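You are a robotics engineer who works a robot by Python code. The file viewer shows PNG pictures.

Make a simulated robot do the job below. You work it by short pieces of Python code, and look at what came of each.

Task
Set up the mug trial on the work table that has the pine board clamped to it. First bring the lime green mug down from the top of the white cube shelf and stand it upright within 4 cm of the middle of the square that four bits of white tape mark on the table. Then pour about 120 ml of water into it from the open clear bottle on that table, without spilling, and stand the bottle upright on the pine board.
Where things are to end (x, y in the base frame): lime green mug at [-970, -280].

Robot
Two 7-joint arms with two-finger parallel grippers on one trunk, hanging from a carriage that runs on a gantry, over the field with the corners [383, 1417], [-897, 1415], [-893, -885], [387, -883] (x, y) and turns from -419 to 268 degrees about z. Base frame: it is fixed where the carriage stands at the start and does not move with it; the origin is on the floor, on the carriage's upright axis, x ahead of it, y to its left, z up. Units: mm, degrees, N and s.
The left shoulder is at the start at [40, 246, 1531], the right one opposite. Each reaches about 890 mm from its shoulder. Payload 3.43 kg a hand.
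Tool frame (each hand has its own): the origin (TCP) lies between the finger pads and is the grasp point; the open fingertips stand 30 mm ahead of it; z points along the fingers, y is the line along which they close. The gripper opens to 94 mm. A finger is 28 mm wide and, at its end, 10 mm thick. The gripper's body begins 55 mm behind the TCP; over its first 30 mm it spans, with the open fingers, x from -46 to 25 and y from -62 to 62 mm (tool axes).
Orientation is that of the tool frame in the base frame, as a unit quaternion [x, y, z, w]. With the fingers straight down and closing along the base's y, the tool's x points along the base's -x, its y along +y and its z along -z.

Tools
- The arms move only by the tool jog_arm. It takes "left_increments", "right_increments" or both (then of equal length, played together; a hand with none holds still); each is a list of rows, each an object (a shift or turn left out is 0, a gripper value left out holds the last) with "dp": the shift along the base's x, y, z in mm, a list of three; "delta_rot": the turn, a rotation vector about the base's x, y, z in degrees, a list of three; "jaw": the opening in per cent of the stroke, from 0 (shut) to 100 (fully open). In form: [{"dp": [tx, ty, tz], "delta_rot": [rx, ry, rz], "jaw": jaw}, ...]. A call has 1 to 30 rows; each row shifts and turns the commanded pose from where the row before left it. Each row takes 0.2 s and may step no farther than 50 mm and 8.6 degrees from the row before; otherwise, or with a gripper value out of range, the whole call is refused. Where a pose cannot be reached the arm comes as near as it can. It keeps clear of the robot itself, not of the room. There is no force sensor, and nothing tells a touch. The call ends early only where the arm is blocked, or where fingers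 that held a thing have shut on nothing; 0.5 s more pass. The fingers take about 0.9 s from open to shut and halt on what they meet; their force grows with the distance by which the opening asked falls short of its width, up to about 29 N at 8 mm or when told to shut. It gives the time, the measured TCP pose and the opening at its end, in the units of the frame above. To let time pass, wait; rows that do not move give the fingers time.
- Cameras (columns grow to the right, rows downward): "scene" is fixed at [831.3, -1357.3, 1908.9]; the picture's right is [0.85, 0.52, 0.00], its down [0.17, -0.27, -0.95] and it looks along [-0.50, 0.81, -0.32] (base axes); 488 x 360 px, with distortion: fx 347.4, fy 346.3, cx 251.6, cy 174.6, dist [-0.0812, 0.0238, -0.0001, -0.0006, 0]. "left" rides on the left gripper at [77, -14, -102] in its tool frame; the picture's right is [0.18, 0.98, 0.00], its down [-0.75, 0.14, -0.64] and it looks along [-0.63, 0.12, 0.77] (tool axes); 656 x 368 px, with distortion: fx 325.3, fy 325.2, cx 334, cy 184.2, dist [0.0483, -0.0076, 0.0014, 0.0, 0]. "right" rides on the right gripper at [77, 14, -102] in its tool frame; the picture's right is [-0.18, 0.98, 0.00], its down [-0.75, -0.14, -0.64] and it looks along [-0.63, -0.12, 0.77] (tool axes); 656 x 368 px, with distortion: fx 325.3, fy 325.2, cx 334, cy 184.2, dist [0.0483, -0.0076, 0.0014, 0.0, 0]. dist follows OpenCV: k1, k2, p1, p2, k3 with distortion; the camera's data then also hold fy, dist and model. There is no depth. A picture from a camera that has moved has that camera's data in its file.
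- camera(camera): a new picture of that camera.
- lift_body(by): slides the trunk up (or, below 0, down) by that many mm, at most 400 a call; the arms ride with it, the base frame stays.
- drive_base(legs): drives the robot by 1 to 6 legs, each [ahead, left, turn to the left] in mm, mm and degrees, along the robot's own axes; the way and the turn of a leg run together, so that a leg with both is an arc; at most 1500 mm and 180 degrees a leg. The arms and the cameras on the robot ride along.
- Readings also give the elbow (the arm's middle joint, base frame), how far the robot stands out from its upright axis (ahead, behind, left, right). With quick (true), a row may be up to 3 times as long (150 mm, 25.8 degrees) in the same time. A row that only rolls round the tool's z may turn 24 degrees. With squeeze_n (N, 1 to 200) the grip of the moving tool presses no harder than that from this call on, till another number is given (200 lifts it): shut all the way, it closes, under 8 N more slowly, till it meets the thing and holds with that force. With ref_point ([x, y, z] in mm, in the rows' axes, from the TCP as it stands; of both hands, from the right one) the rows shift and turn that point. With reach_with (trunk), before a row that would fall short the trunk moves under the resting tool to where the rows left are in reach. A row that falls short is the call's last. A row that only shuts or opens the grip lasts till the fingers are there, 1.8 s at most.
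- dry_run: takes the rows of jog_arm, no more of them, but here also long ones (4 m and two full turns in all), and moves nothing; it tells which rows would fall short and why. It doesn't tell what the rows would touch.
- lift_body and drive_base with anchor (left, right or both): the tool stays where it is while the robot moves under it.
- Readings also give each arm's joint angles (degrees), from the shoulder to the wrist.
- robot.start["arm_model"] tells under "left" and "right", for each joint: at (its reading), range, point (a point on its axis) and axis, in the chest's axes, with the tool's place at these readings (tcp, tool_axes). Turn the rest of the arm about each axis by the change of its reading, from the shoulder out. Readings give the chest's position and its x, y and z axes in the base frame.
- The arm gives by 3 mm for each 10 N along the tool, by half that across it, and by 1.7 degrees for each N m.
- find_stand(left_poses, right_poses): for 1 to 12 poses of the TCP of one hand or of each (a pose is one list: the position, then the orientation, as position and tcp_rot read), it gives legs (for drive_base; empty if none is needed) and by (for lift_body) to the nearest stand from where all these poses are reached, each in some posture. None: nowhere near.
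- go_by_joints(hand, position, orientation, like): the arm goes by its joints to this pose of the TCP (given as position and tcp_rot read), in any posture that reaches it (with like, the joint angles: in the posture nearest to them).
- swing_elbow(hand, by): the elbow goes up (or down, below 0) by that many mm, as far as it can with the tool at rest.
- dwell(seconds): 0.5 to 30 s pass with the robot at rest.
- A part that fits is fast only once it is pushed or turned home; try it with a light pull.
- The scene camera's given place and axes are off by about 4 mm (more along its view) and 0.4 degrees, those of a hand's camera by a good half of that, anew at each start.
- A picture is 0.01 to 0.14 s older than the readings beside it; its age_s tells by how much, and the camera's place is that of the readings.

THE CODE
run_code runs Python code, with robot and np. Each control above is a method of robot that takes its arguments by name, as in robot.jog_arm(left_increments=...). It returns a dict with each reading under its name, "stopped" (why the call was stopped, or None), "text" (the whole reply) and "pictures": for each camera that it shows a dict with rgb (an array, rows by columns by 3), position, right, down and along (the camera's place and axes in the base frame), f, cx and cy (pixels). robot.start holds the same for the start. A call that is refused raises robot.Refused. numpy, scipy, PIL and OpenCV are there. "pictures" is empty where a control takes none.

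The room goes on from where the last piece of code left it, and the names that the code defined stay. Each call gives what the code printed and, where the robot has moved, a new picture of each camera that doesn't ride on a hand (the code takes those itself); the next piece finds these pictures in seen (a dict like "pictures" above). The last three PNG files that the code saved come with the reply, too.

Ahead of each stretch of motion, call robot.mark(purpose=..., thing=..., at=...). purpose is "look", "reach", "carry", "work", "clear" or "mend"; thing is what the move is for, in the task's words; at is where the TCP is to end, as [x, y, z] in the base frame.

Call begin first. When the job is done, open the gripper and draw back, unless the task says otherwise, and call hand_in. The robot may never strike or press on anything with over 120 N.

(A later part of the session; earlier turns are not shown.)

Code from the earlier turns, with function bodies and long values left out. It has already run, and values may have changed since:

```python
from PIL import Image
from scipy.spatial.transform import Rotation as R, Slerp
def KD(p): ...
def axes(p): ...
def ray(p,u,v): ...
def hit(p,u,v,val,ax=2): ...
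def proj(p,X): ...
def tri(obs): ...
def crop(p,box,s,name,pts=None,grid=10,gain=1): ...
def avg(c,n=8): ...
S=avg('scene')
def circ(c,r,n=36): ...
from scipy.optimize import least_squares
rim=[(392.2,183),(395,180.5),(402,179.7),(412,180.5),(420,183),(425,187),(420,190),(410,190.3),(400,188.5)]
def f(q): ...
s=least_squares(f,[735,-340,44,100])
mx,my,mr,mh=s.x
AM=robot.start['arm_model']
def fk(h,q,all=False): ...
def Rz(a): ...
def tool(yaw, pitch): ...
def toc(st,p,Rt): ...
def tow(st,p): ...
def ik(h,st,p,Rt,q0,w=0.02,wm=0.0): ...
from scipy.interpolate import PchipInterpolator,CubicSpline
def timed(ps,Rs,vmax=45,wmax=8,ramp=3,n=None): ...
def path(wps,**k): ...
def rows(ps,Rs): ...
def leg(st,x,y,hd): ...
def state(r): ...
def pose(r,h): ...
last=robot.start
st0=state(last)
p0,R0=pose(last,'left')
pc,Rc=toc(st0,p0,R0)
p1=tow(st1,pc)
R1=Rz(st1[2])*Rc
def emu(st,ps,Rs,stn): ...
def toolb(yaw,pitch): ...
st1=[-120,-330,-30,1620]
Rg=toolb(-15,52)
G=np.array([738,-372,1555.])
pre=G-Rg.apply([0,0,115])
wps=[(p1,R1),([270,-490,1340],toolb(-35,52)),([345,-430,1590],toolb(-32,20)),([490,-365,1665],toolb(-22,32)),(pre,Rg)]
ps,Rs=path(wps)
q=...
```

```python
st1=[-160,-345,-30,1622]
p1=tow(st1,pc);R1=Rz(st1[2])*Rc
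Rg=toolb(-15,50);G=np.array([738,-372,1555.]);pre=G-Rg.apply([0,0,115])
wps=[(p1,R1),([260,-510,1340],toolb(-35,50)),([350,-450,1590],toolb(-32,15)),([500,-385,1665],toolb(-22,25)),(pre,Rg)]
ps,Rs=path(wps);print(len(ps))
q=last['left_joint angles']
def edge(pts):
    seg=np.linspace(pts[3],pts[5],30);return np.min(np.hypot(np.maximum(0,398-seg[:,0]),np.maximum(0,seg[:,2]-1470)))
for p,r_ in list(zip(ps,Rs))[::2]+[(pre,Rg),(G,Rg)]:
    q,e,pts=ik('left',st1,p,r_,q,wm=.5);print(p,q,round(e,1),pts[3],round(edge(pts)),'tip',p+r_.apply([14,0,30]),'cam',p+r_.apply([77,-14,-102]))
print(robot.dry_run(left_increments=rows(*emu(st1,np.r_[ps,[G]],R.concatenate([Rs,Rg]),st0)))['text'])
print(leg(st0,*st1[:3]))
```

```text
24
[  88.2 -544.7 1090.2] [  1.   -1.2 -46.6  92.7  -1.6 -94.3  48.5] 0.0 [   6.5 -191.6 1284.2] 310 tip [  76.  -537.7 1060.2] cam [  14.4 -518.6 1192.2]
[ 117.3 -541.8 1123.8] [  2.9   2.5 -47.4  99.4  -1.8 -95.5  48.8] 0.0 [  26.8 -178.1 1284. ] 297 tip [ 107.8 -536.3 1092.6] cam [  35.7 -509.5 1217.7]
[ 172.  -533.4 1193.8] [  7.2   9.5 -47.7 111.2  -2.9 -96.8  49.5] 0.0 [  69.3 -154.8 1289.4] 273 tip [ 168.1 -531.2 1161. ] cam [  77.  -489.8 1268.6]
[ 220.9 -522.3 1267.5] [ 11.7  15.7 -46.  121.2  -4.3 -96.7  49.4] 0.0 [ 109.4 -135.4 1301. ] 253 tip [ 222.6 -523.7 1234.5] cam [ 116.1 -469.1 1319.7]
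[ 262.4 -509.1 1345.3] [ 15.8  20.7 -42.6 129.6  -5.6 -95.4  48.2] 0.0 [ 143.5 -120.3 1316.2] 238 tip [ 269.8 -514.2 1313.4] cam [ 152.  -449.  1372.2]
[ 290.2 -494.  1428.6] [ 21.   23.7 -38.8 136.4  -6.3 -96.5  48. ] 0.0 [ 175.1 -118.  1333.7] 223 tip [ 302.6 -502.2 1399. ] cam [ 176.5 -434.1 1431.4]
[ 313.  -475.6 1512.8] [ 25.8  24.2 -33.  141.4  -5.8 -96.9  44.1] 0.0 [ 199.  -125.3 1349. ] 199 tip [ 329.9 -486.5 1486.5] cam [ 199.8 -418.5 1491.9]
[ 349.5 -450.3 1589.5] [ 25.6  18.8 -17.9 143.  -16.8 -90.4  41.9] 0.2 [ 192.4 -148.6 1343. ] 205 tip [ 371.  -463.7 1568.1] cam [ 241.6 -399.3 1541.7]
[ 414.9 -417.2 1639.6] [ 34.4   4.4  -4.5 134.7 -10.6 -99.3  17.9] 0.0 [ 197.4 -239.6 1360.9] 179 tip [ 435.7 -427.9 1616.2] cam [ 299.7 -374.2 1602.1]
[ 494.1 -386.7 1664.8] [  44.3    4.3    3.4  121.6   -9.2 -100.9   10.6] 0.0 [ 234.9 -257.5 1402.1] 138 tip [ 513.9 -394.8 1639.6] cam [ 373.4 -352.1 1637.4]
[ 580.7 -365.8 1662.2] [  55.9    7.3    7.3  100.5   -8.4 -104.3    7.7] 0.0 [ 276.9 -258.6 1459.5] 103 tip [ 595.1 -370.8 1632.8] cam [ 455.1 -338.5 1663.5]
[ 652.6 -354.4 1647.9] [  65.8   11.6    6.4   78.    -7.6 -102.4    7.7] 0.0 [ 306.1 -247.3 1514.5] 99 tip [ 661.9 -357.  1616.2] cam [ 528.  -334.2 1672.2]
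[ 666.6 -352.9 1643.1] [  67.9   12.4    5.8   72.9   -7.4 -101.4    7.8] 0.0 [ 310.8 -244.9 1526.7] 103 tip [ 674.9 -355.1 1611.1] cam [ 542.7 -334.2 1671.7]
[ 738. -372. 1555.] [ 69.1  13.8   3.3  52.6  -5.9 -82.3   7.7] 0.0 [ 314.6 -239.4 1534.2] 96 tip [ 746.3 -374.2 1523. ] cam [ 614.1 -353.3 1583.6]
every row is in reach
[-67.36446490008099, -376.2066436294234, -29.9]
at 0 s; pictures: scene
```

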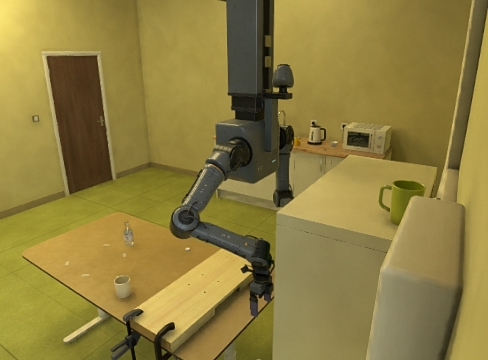

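```python
robot.mark(purpose='reach',thing='lime green mug',at=G.tolist())
last=robot.drive_base(legs=[leg(st0,*st1[:3])]);print(last['text'])
if last['stopped'] is None:
    last=robot.lift_body(by=90);print(last['text'])
def snap(c,name=None,n=3,s=2):
    p=avg(c,n);im=Image.fromarray(p['rgb']);im.resize((im.width*s,im.height*s),Image.LANCZOS).save(name or c+'.png');return p
L1=snap('left');Rr1=snap('right');S1=snap('scene',s=3)
```

```text
time_s: 2.7
left_position: [89.8, -543.9, 1000.3]
left_tcp_rot: [0.256, 0.967, 0.0, -0.001]
left_finger_gap: 94.2
left_joint angles: [1.4, -1.7, -46.7, 92.1, -1.9, -94.3, 48.6]
left_elbow: [3.7, -194.5, 1191.6]
right_position: [-106.9, -803.0, 999.1]
right_tcp_rot: [0.257, 0.966, 0.0, 0.0]
right_finger_gap: 94.3
right_joint angles: [-2.6, 63.7, -32.0, 109.9, -65.7, -36.2, 109.0]
right_elbow: [-375.0, -843.8, 1363.8]
trunk travel left (down, up): [-684.0, 97.0]
robot x, y, heading: [-158.2, -344.7, -30.0]
stands out: [371.0, 94.0, 315.0, 625.0]
chest position: [-159.6, -343.5, 1531.8]
chest axes: [[0.8689, -0.495, 0.0], [0.495, 0.8689, -0.0001], [0.0, 0.0001, 1.0]]
time_s: 4.4
left_position: [89.1, -544.6, 1088.7]
left_tcp_rot: [0.256, 0.967, 0.0, -0.001]
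left_finger_gap: 94.2
left_joint angles: [1.4, -1.7, -46.6, 92.0, -2.2, -94.3, 48.9]
left_elbow: [7.3, -195.9, 1283.0]
right_position: [-107.4, -802.9, 1089.6]
right_tcp_rot: [0.257, 0.966, 0.0, 0.0]
right_finger_gap: 94.3
right_joint angles: [-2.5, 63.8, -32.2, 109.9, -65.6, -36.2, 109.0]
right_elbow: [-378.1, -843.4, 1454.6]
trunk travel left (down, up): [-774.0, 7.0]
robot x, y, heading: [-158.4, -345.0, -30.0]
stands out: [371.0, 94.0, 315.0, 625.0]
chest position: [-159.5, -343.6, 1620.8]
chest axes: [[0.8688, -0.4952, 0.0], [0.4952, 0.8688, 0.0], [0.0, 0.0, 1.0]]
at 4 s; pictures: scene, left.png, right.png, scene.png
```

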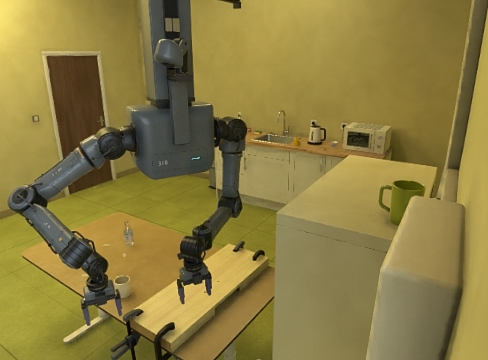

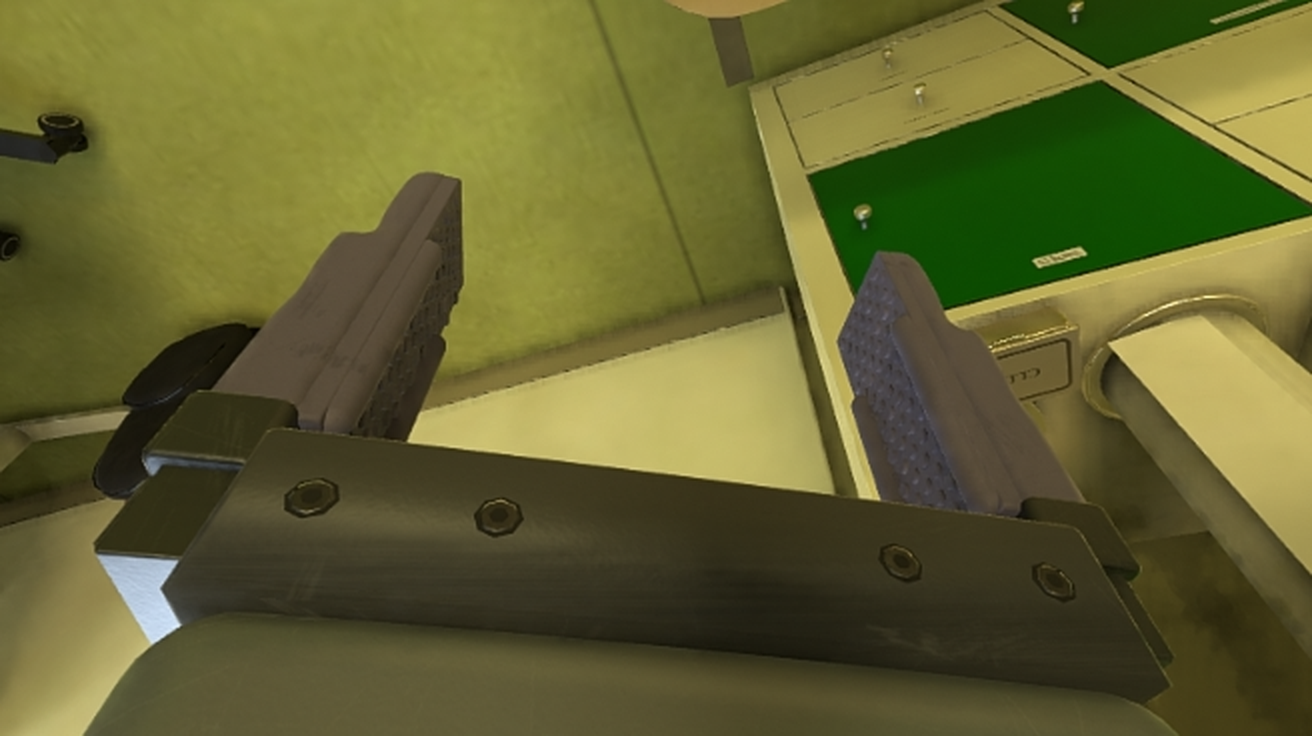

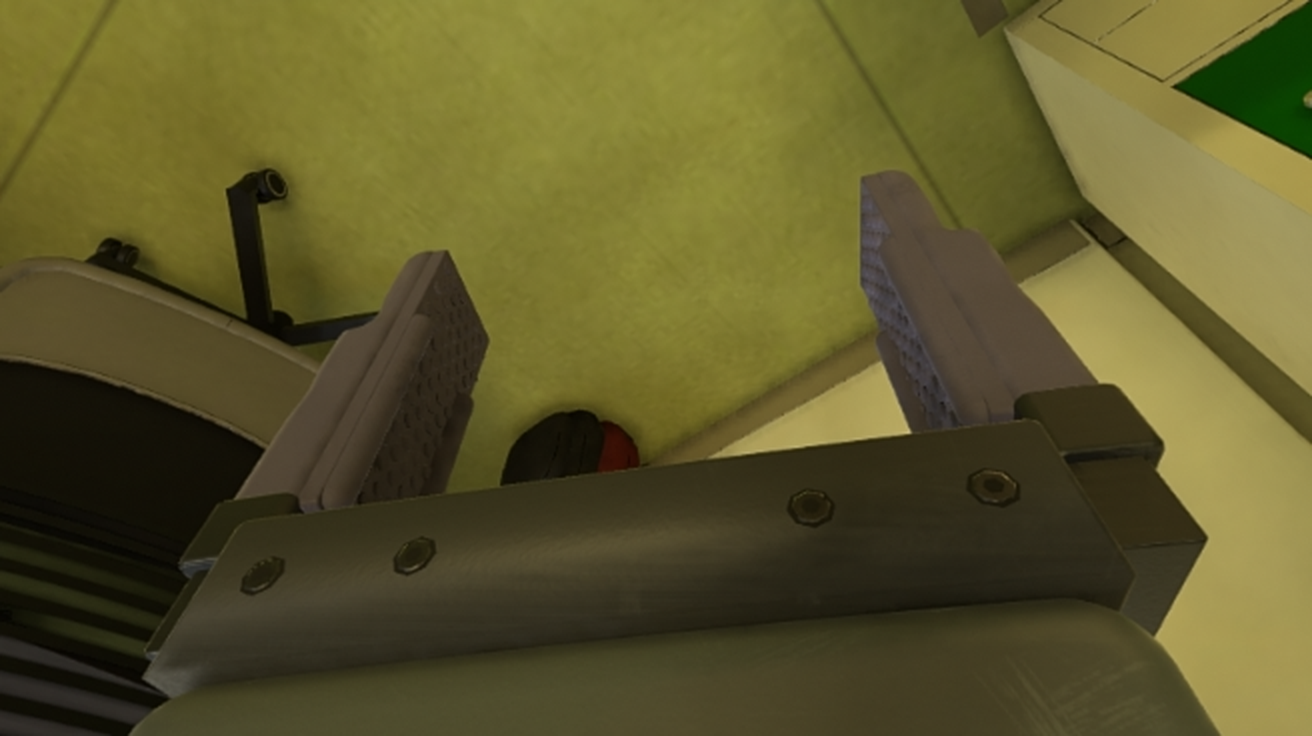

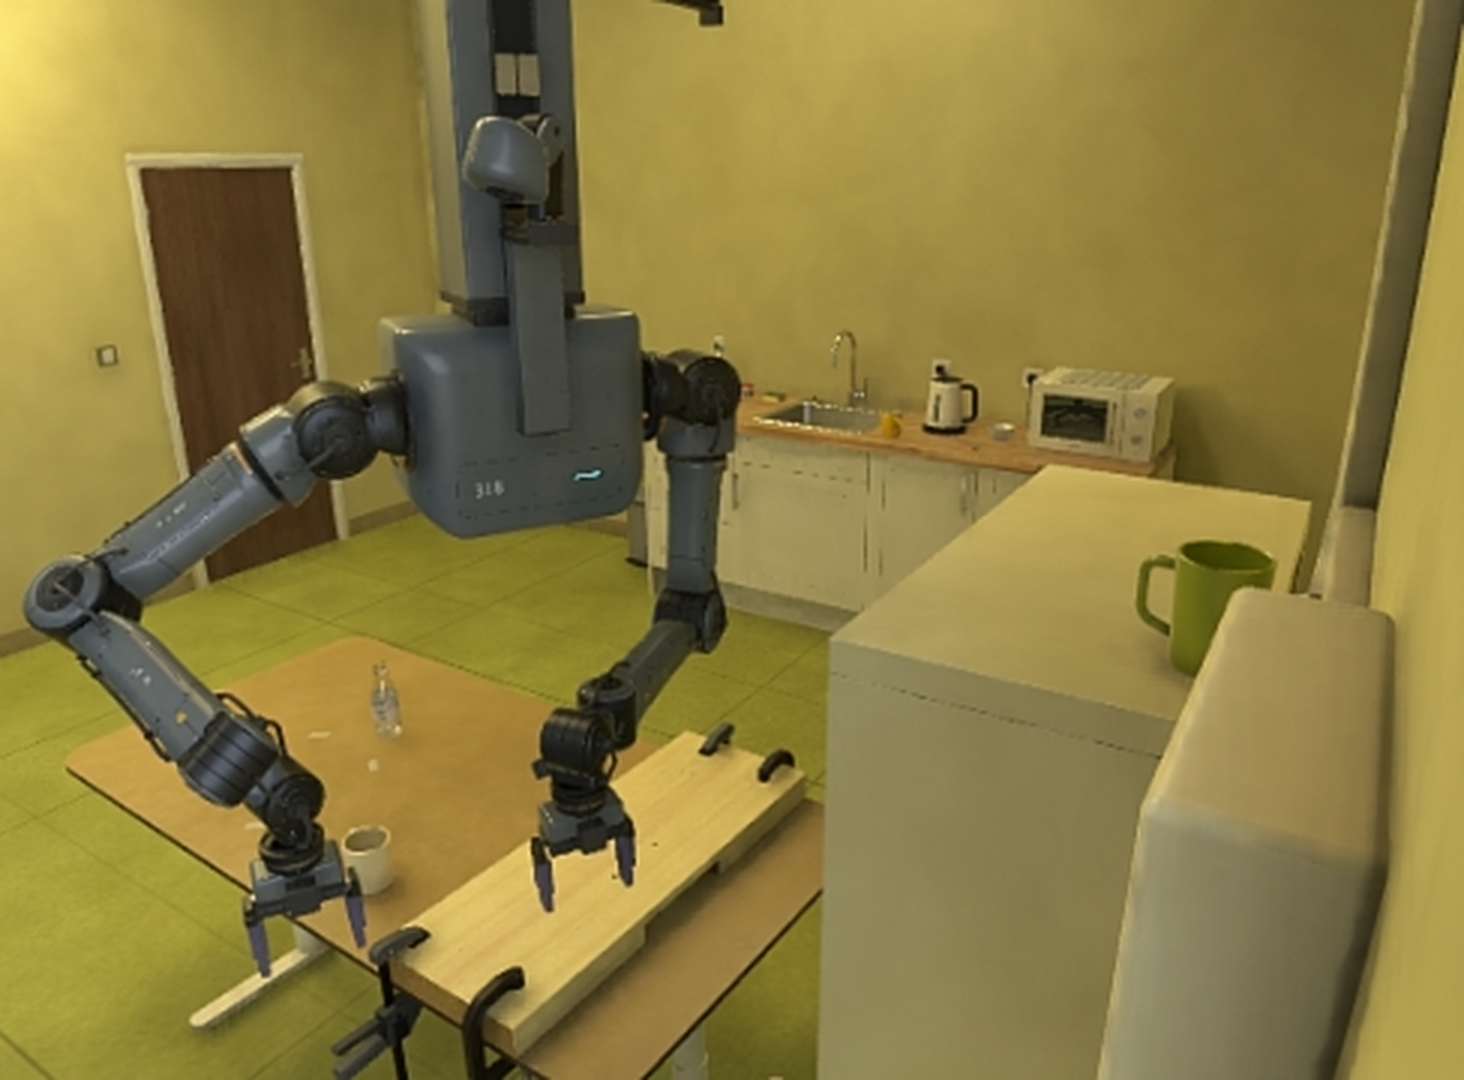

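```python
def show(r,h): print({k:r[k] for k in ('stopped','time_s',h+'_position',h+'_tcp_rot',h+'_finger_gap',h+'_joint angles',h+'_elbow','chest position')})
wps[0]=pose(last,'left');ps,Rs=path(wps)
rw=rows(ps,Rs);d=robot.dry_run(left_increments=rw)['text'];print(d)
if 'every row' in d:
    last=robot.jog_arm(left_increments=rw);show(last,'left')
    L2=snap('left');S2=snap('scene',s=3)
```

```text
every row is in reach
{'stopped': None, 'time_s': 9.9, 'left_position': [667.4, -356.1, 1644.7], 'left_tcp_rot': [0.123, 0.931, -0.045, 0.34], 'left_finger_gap': 94.2, 'left_joint angles': [69.1, 11.6, 7.8, 71.3, -16.9, -101.1, 15.3], 'left_elbow': [310.8, -246.0, 1530.4], 'chest position': [-159.6, -343.6, 1620.3]}
at 10 s; pictures: scene, left.png, scene.png
```

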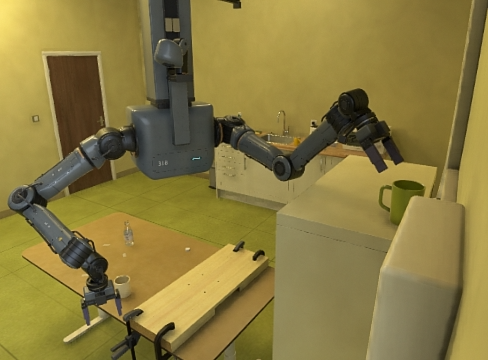

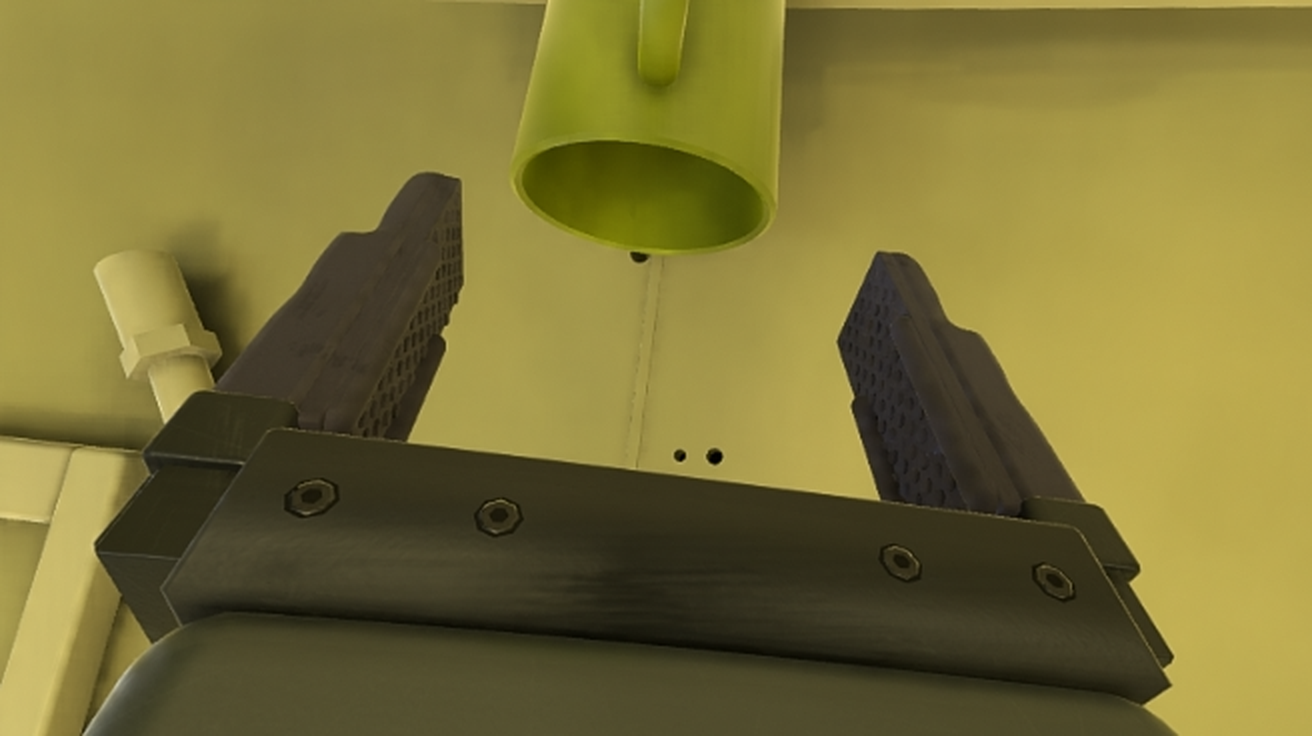

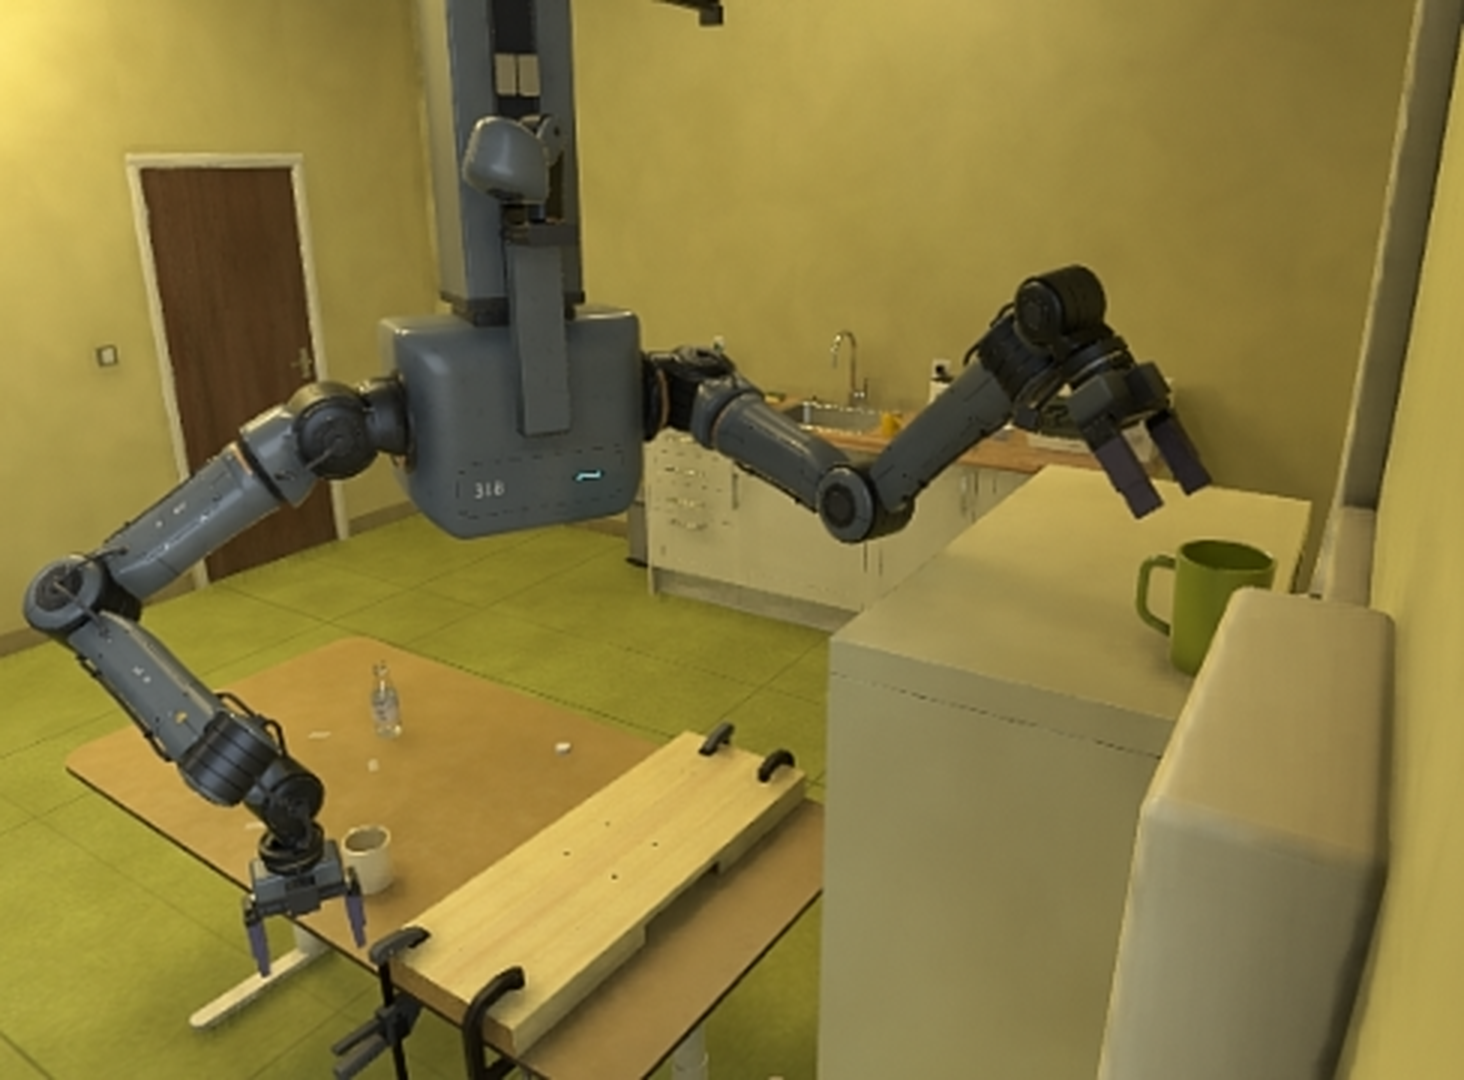

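```python
pL,RL=pose(last,'left');L2['tcp']=(pL,RL)
tips=[pL+RL.apply([x,y,z]) for x in(14,-14) for y in (47.1,-47.1) for z in (30,0)]
print(proj(L2,tips))
crop(L2,(240,0,410,140),8,'a.png')
crop(L2,(170,70,490,270),4,'b.png',pts=proj(L2,tips),gain=1.6)
crop(S2,(345,115,435,200),10,'c.png',pts=proj(S2,tips),gain=1.5)
```

```text
[[437.  120.4]
 [456.4 159.6]
 [220.5  82.3]
 [197.1 117.8]
 [415.3 169.5]
 [428.7 211.7]
 [222.8 139.7]
 [202.8 180.4]]
at 10 s; pictures: a.png, b.png, c.png
```

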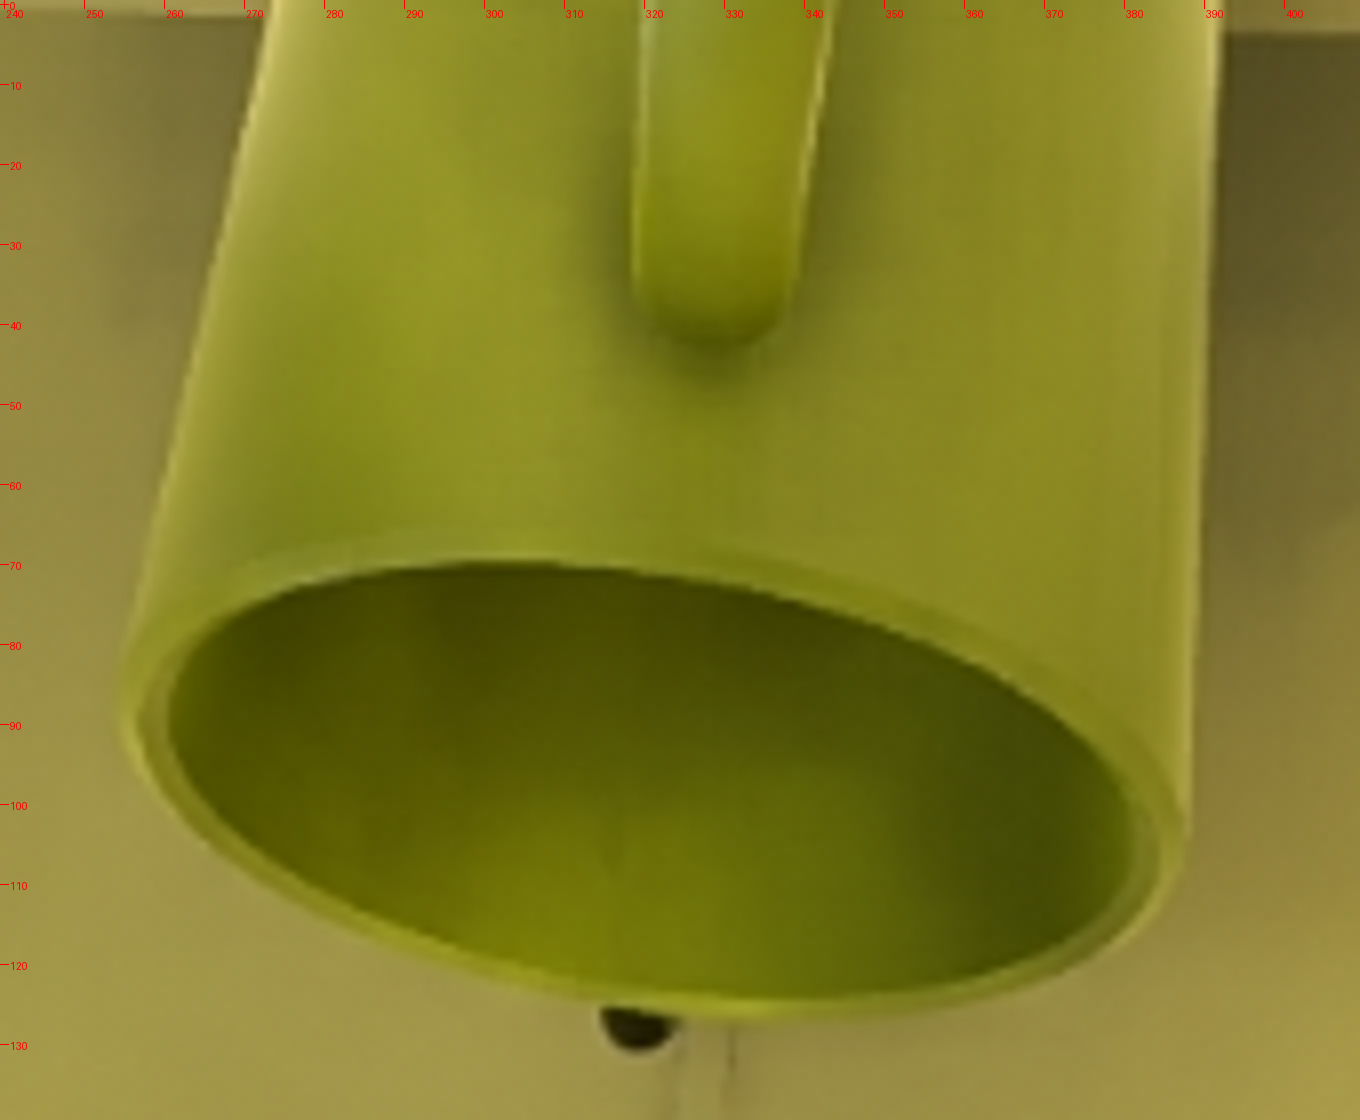

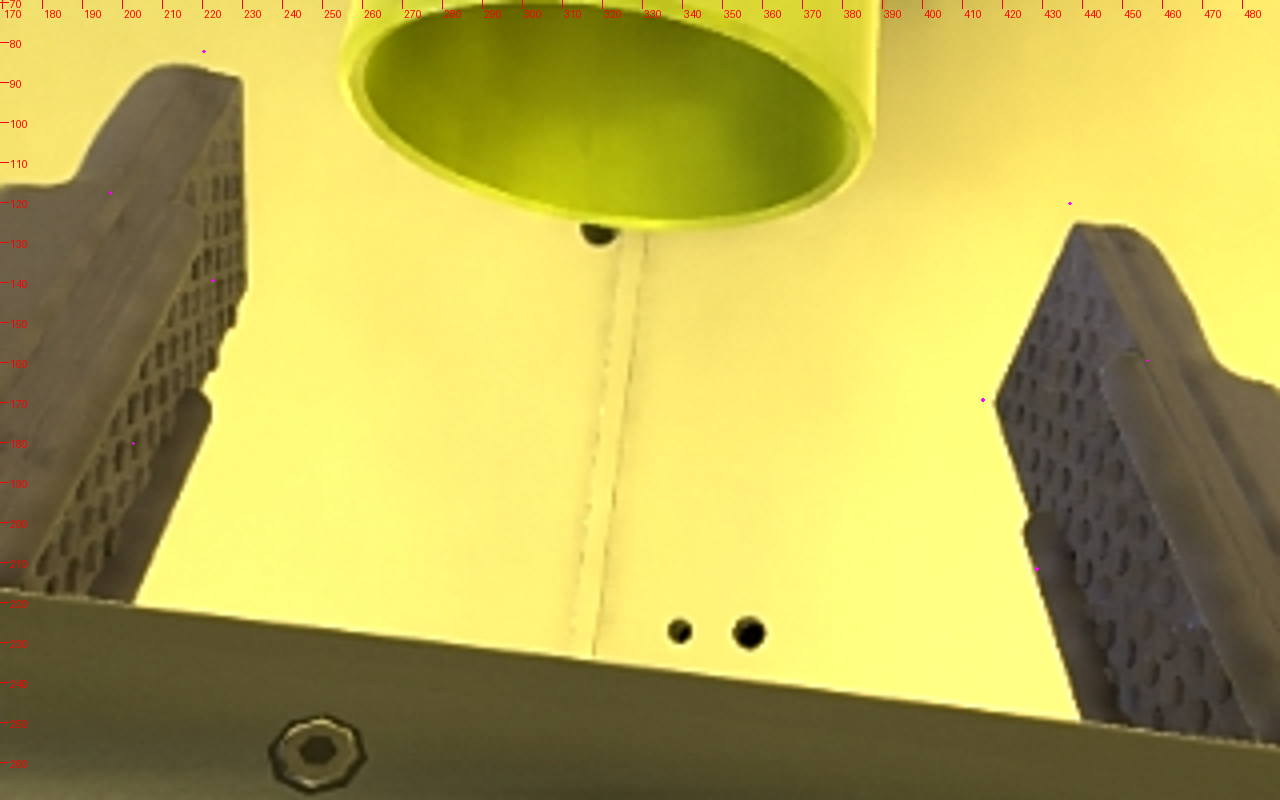

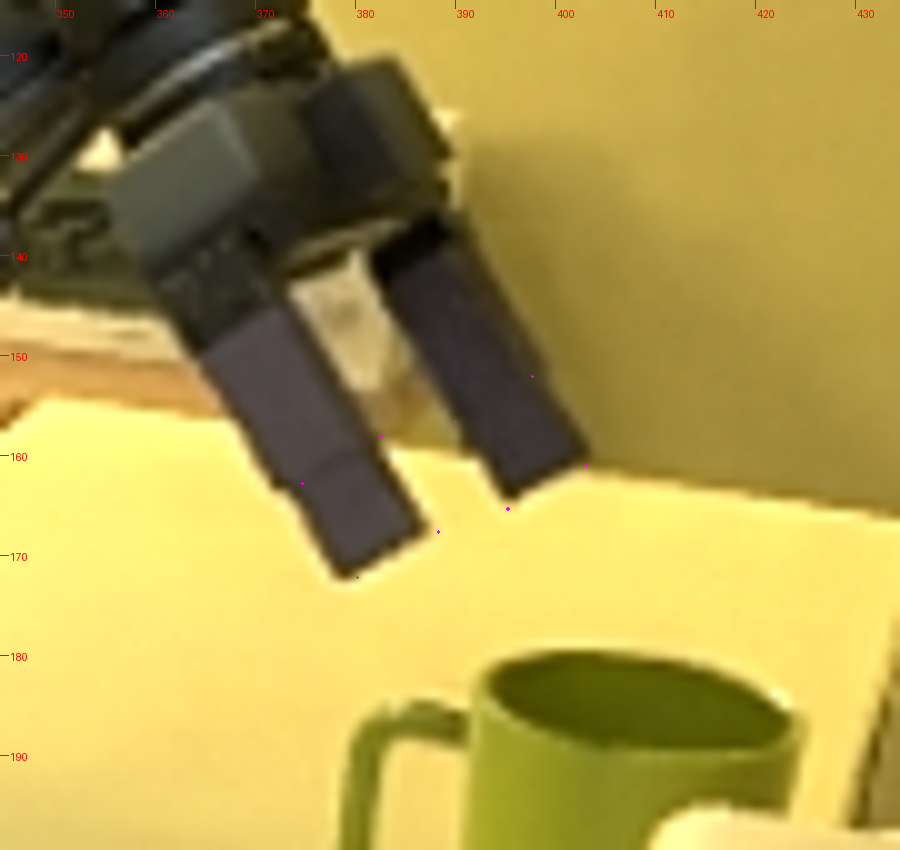

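```python
def intool(p):
    t,Rt=p['tcp'];q=dict(p);q['position']=Rt.inv().apply(p['position']-t)
    for k in('right','down','along'):q[k]=Rt.inv().apply(p[k])
    return q
Lt=intool(L2);print(Lt['position'])
for uv in [(230,88.5),(231,142),(438,125),(418,170)]: print(hit(Lt,*uv,29))
for uv in [(155.5,248.5),(249,258),(450,281),(526.5,290.5)]: print('screw',hit(Lt,*uv,25,0))
outer=[(254.3,87),(257,96),(265,105),(280,114.5),(300,122),(335,127),(360,125),(378,118),(385,111.5),(387.7,104)]
inner=[(260.5,87),(268,77),(280,72),(302,69.5),(330,72.5),(355,80),(372,90),(381,104),(376,115),(360,122),(338,124),(300,119),(275,107),(265,98)]
def f(q):
    x,y,z,r,ri=q
    return [np.linalg.norm(hit(L2,u,v,z-1)[:2]-[x,y])-r for u,v in outer]+[np.linalg.norm(hit(L2,u,v,z-1)[:2]-[x,y])-ri for u,v in inner]+[(np.linalg.norm(hit(S,u,v+.4,z)[:2]-[x,y])-r)*.3 for u,v in rim]
s=least_squares(f,[738,-372,1580,42,38]);print(s.x,s.fun)
M=s.x[:3];print('rim in tool',RL.inv().apply(M-pL))
def sil(p,u,v,c,a=(0,0,1)):
    o,d=ray(p,u,v);a=np.array(a,float);n=np.cross(d,a);n/=np.linalg.norm(n)
    t=np.linalg.lstsq(np.c_[a,-d],o-c,rcond=None)[0];return round(float((o-c)@n),1),round(float(t[0]),1)
for uv in [(274,0),(264.7,40),(256,78),(392.3,5),(390.5,50),(388.3,95)]: print(sil(L2,*uv,M))
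print('handle',tri([(L2,329,22),(S,382.5,186)]))
print('shelf back edge',hit(L2,500,4,1470),hit(L2,260,1,1470))
```

```text
[  76.   -11.4 -100.3]
[ 12.5 -43.1  29. ]
[-13.9 -43.2  29. ]
[12.4 48.  29. ]
[-13.4  48.1  29. ]
screw [ 25.  -33.7 -62.9]
screw [ 25.  -17.7 -62.8]
screw [ 25.   21.5 -62.8]
screw [ 25.   37.6 -62.8]
[ 744.5 -379.  1582.1   44.    39.2] [-0.8 -0.7 -0.2  0.8  1.7  1.   0.2 -0.6 -0.5 -0.1  0.2  0.2  0.2  0.1 -0.1  0.1  0.2  0.4  0.6  0.3 -0.6  0.3 -1.1 -0.8  1.5  0.8 -0.4 -1.2 -2.4 -2.2 -1.1
  0.7  2. ]
rim in tool [-21.2  -2.   99.7]
(39.9, -62.2)
(41.6, -32.6)
(43.0, -5.8)
(-40.2, -74.1)
(-42.1, -40.5)
(-43.6, -8.4)
handle (array([ 673.2, -368. , 1567.7]), [7.4, 7.4])
shelf back edge [ 789.7 -255.9 1470. ] [ 789.9 -455.1 1470. ]
at 10 s; pictures: none, as the robot has not moved
```

```python
OFF={'left':np.array([77,-14,-102.]),'right':np.array([77,14,-102.])}
def cpose(h,p=None):
    if p is None: p=robot.camera(camera=h)['pictures'][h]
    Rt=pose(last,h)[1];return np.array(p['position'])-Rt.apply(OFF[h]),Rt
def move(h,wps,jaw=None,dry=True,start=None,extra={},**k):
    global last
    ps,Rs=path([start or cpose(h)]+list(wps),**k);rw=rows(ps,Rs)
    if jaw is not None: rw[0]['jaw']=jaw
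    assert len(rw)<=30,len(rw)
    if dry:
        d=robot.dry_run(**{h+'_increments':rw})['text']
        if 'every row' not in d: print(d);return False
    last=robot.jog_arm(**{h+'_increments':rw},**extra);show(last,h);print(len(rw),'rows; cam pose',cpose(h)[0]);return last['stopped'] is None
print(cpose('left')[0],pre)
G=np.array([743.5,-378.7,1557.])
move('left',[(G-Rg.apply([0,0,62]),Rg)],vmax=20,ramp=2)
L3=snap('left');crop(L3,(200,30,460,200),5,'a.png',pts=np.r_[proj(L3,circ(M-[0,0,1],44)),proj(L3,circ(M-[0,0,1],39.2))])
```

```text
[ 669.9 -354.1 1644. ] [ 666.6 -352.9 1643.1]
{'stopped': None, 'time_s': 11.0, 'left_position': [702.0, -367.0, 1608.6], 'left_tcp_rot': [0.123, 0.93, -0.05, 0.343], 'left_finger_gap': 94.2, 'left_joint angles': [69.3, 12.9, 5.7, 62.8, -15.8, -92.3, 15.9], 'left_elbow': [312.1, -240.3, 1532.6], 'chest position': [-159.3, -343.6, 1620.5]}
4 rows; cam pose [ 701.  -367.  1607.6]
at 11 s; pictures: scene, left.png, a.png
```

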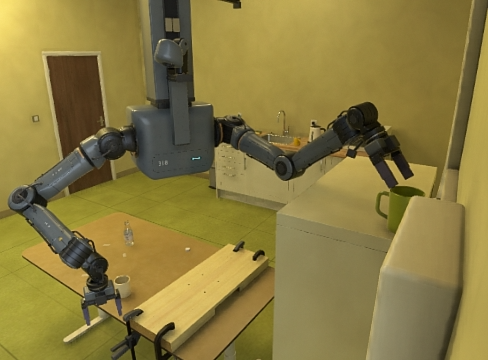

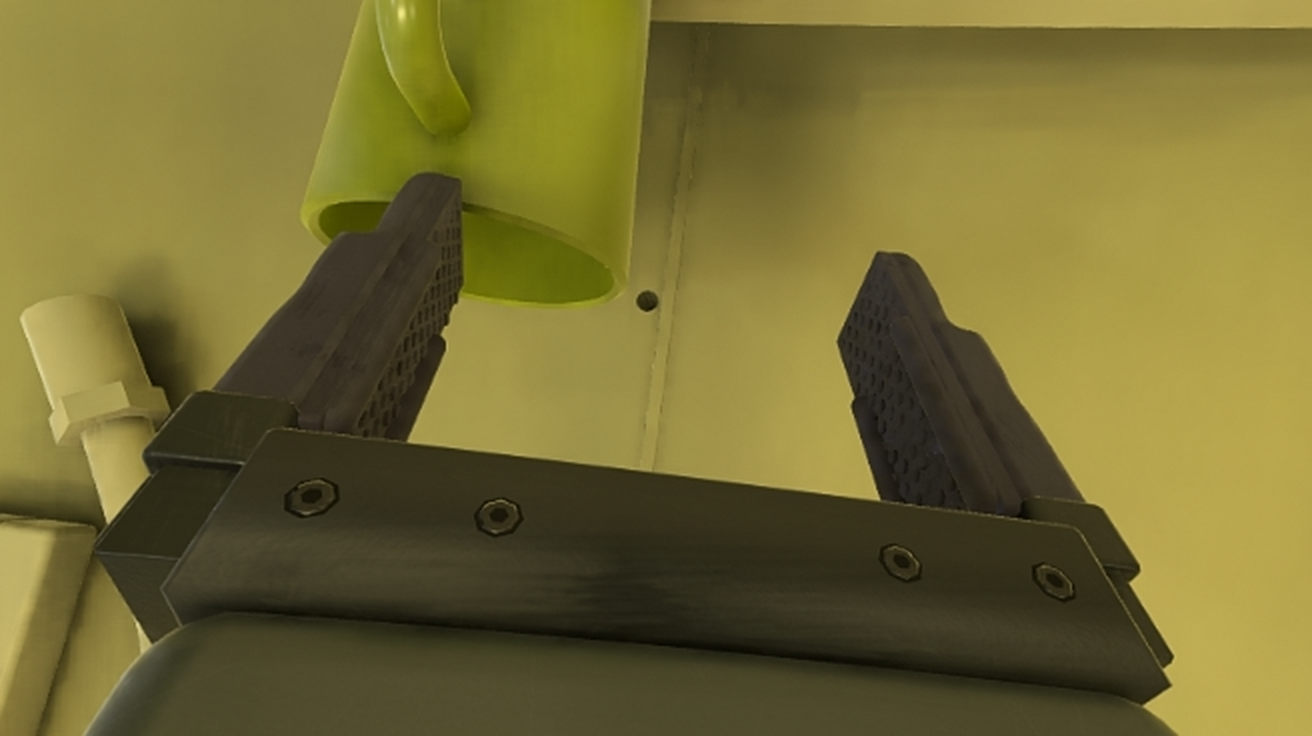

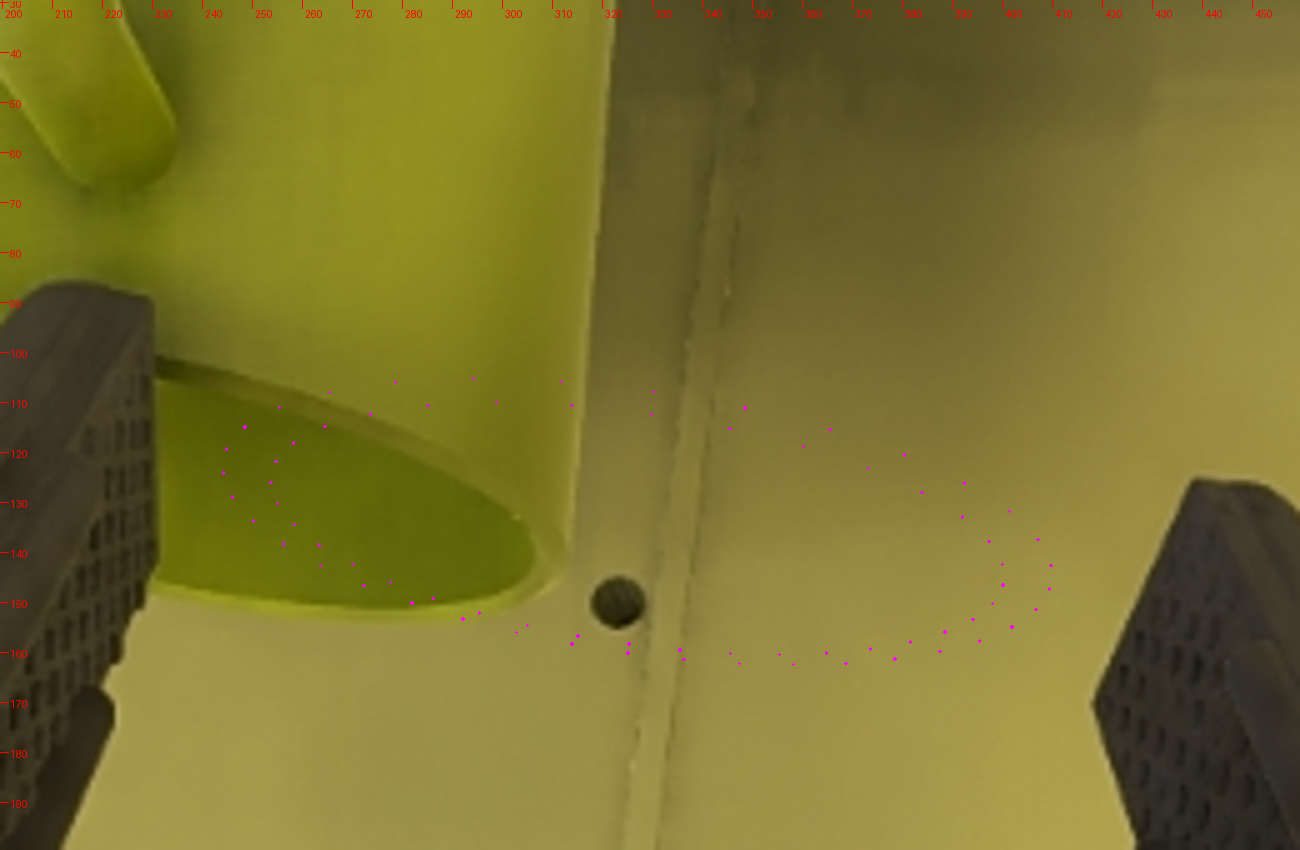

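```python
L4=snap('left');S4=avg('scene',4);L4['tcp']=pose(last,'left')
print(np.abs(L4['rgb'].astype(float)-L3['rgb']).mean(),L3['position'],L4['position'])
crop(L4,(140,0,340,170),7,'a.png')
pL,RL=pose(last,'left');tips=[pL+RL.apply([x,y,z]) for x in(14,-14) for y in (47.1,-47.1) for z in (30,)];print(tips)
crop(S4,(355,135,445,245),9,'c.png',pts=proj(S4,tips),gain=1.3)
```

```text
6.021538916136444 [ 577.  -347.4 1635.2] [ 577.  -347.4 1635.2]
[array([ 722.9, -324.2, 1576.3]), array([ 698.1, -415. , 1577.1]), array([ 743.4, -329.6, 1594.5]), array([ 718.7, -420.5, 1595.3])]
at 11 s; pictures: left.png, a.png, c.png
```

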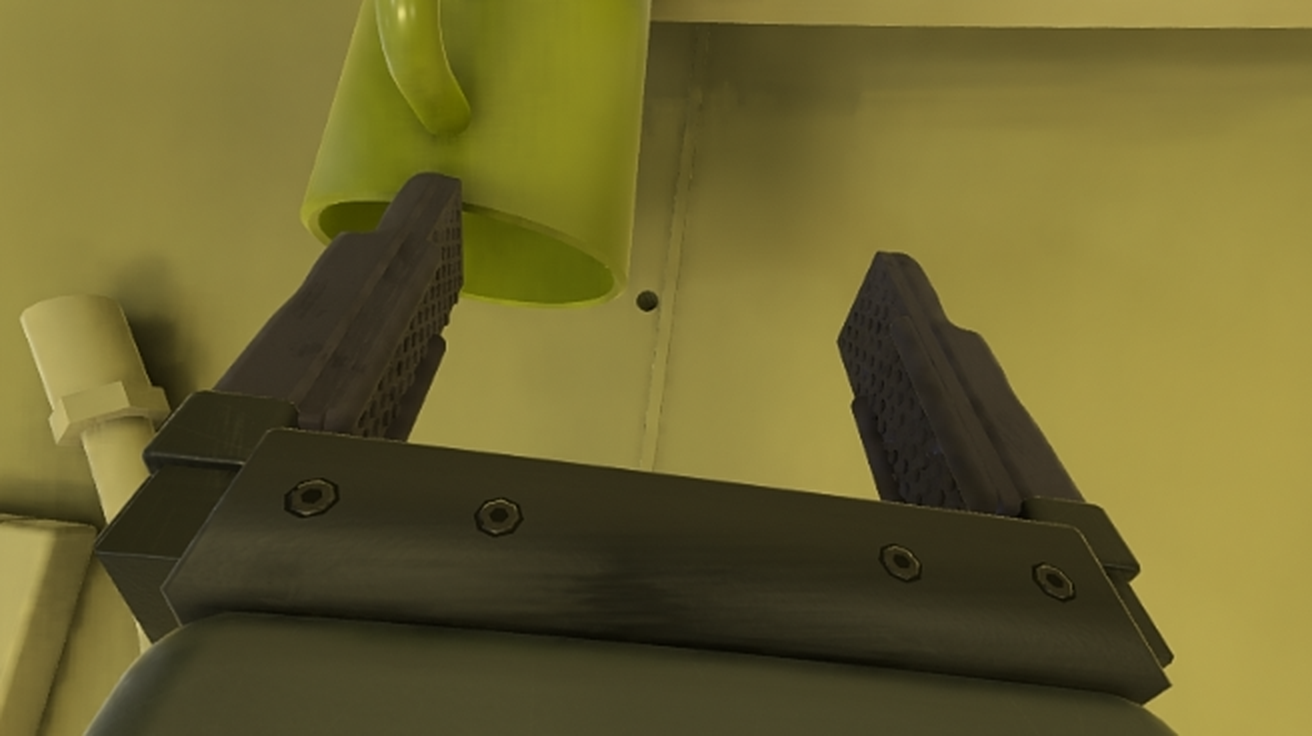

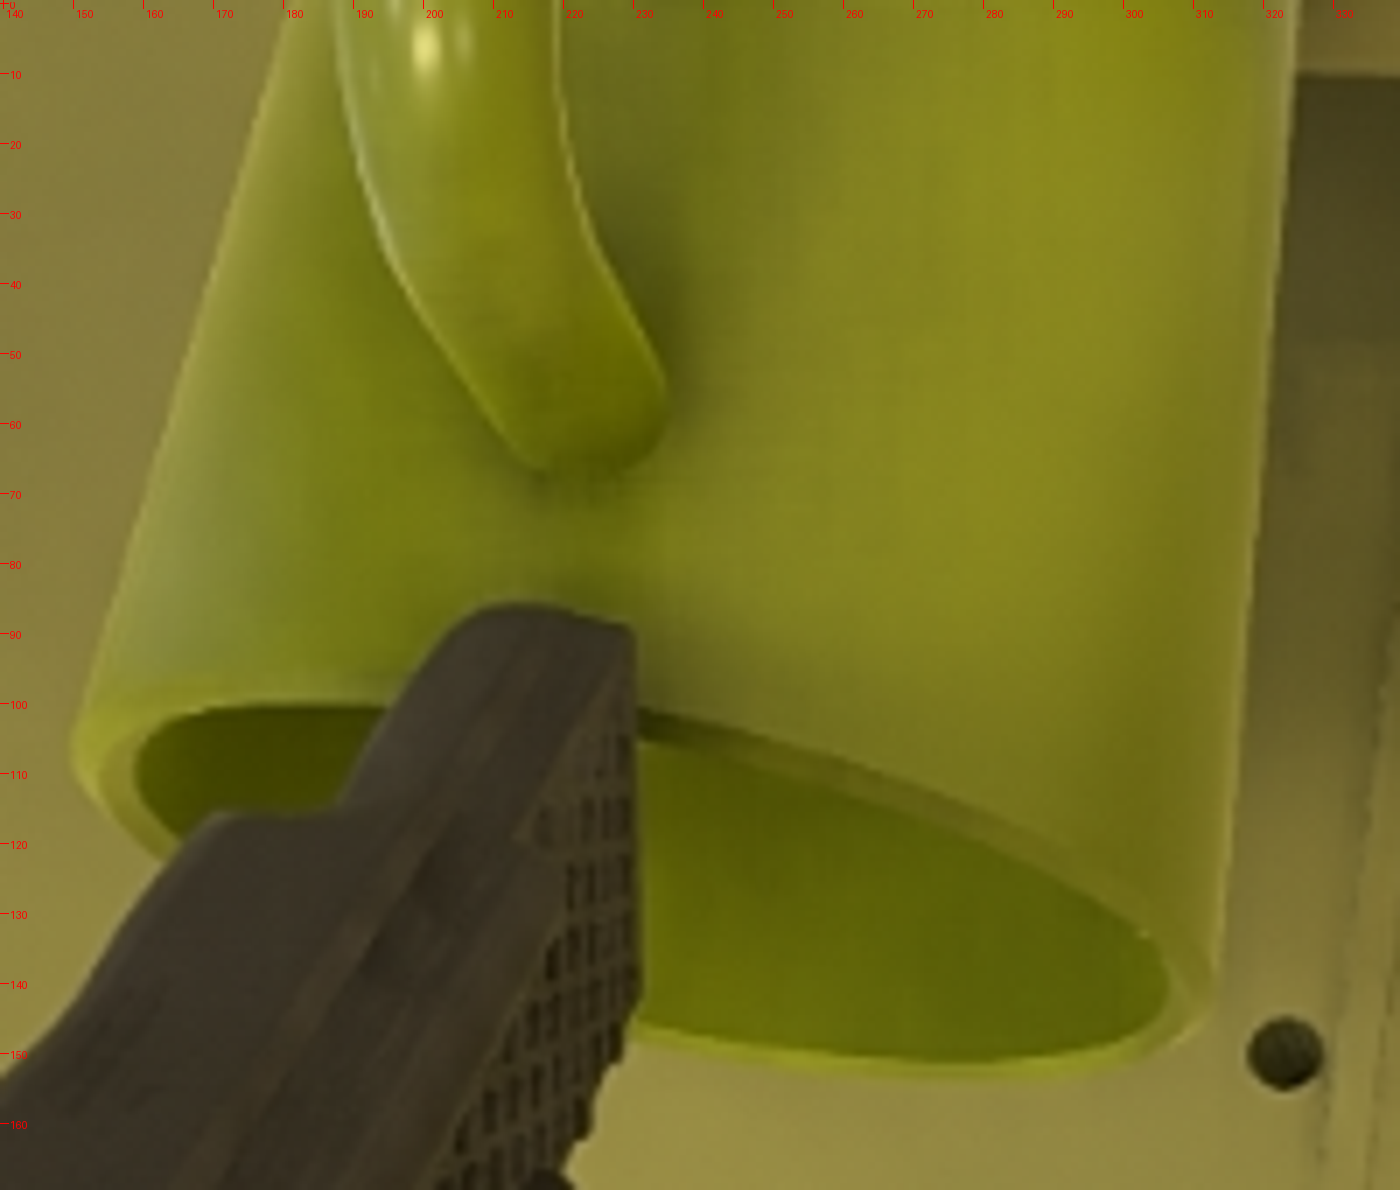

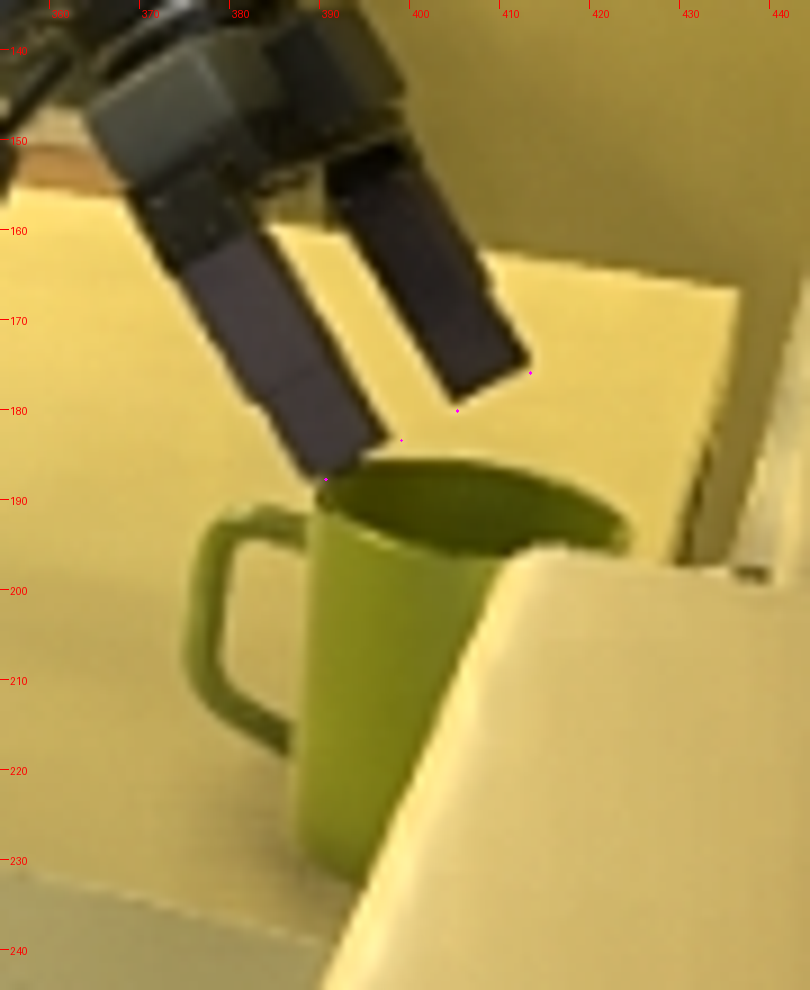

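```python
outer4=[(149.7,106),(153,113),(162,122),(232,148.5),(255,152),(280,153.5),(298,151.5),(308,147),(312.7,141)]
inner4=[(159,109),(162,103.5),(172,100.5),(190,100.3),(232,105.5),(255,111.5),(280,121),(298,130.5),(306.3,140),(301,147),(278,151),(255,149.5),(232,145.5),(165,118)]
rim4=[(389.3,189),(395,186),(402,185.3),(412,186.5),(420,189.5),(424.3,193.5),(403,196.5),(394,193.5)]
def f(q,fix=None):
    x,y,z,r,ri=q
    return [np.linalg.norm(hit(L4,u,v,z-1)[:2]-[x,y])-r for u,v in outer4]+[np.linalg.norm(hit(L4,u,v,z-1)[:2]-[x,y])-ri for u,v in inner4]+[(np.linalg.norm(hit(S,u,v+.7,z)[:2]-[x,y])-r)*.3 for u,v in rim4]
s=least_squares(f,[738,-430,1580,43,39]);print(s.x,s.fun)
M=s.x[:3];pc_,Rc_=cpose('left',L4);print('rim in tool',Rc_.inv().apply(M-pc_))
for uv in [(180,3),(166,50),(151.5,98),(324.8,5),(319.5,70),(313.5,132)]: print(sil(L4,*uv,M))
L4['tcp']=(pc_,Rc_);Lt=intool(L4)
for uv in [(230,88.5),(231,142),(438,125),(418,170)]: print(hit(Lt,*uv,30))
print(Lt['right']*1000,Lt['along']*1000,(Rc_*Rg.inv()).as_rotvec(degrees=True))
print('wall hole',tri([(L2,319.3,126),(L4,323.3,150)]))
```

```text
[ 745.9 -431.9 1580.6   43.7   38.5] [-0.6 -1.  -0.2  2.1  0.9  0.2 -0.6 -1.   0.   0.5  0.9  0.6 -0.4 -0.6 -0.6 -0.5  0.7  1.5  0.8 -0.2 -0.9 -1.3 -0.4  1.3  0.1  0.1 -0.3 -1.4 -1.4  1.   1.2]
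rim in tool [-27.9 -50.7  60.1]
(40.3, -60.2)
(41.7, -32.0)
(43.1, -4.8)
(-39.0, -90.7)
(-41.5, -46.9)
(-43.3, -7.4)
[ 12.6 -46.2  30. ]
[-14.3 -46.3  30. ]
[12.4 46.7 30. ]
[-13.9  46.7  30. ]
[185.2 982.7  -1.3] [-628.6  119.5  768.5] [-0.6 -0.4 -0.2]
wall hole (array([ 876.9, -406.2, 1548.5]), [0.0, 0.0])
at 11 s; pictures: none, as the robot has not moved
```

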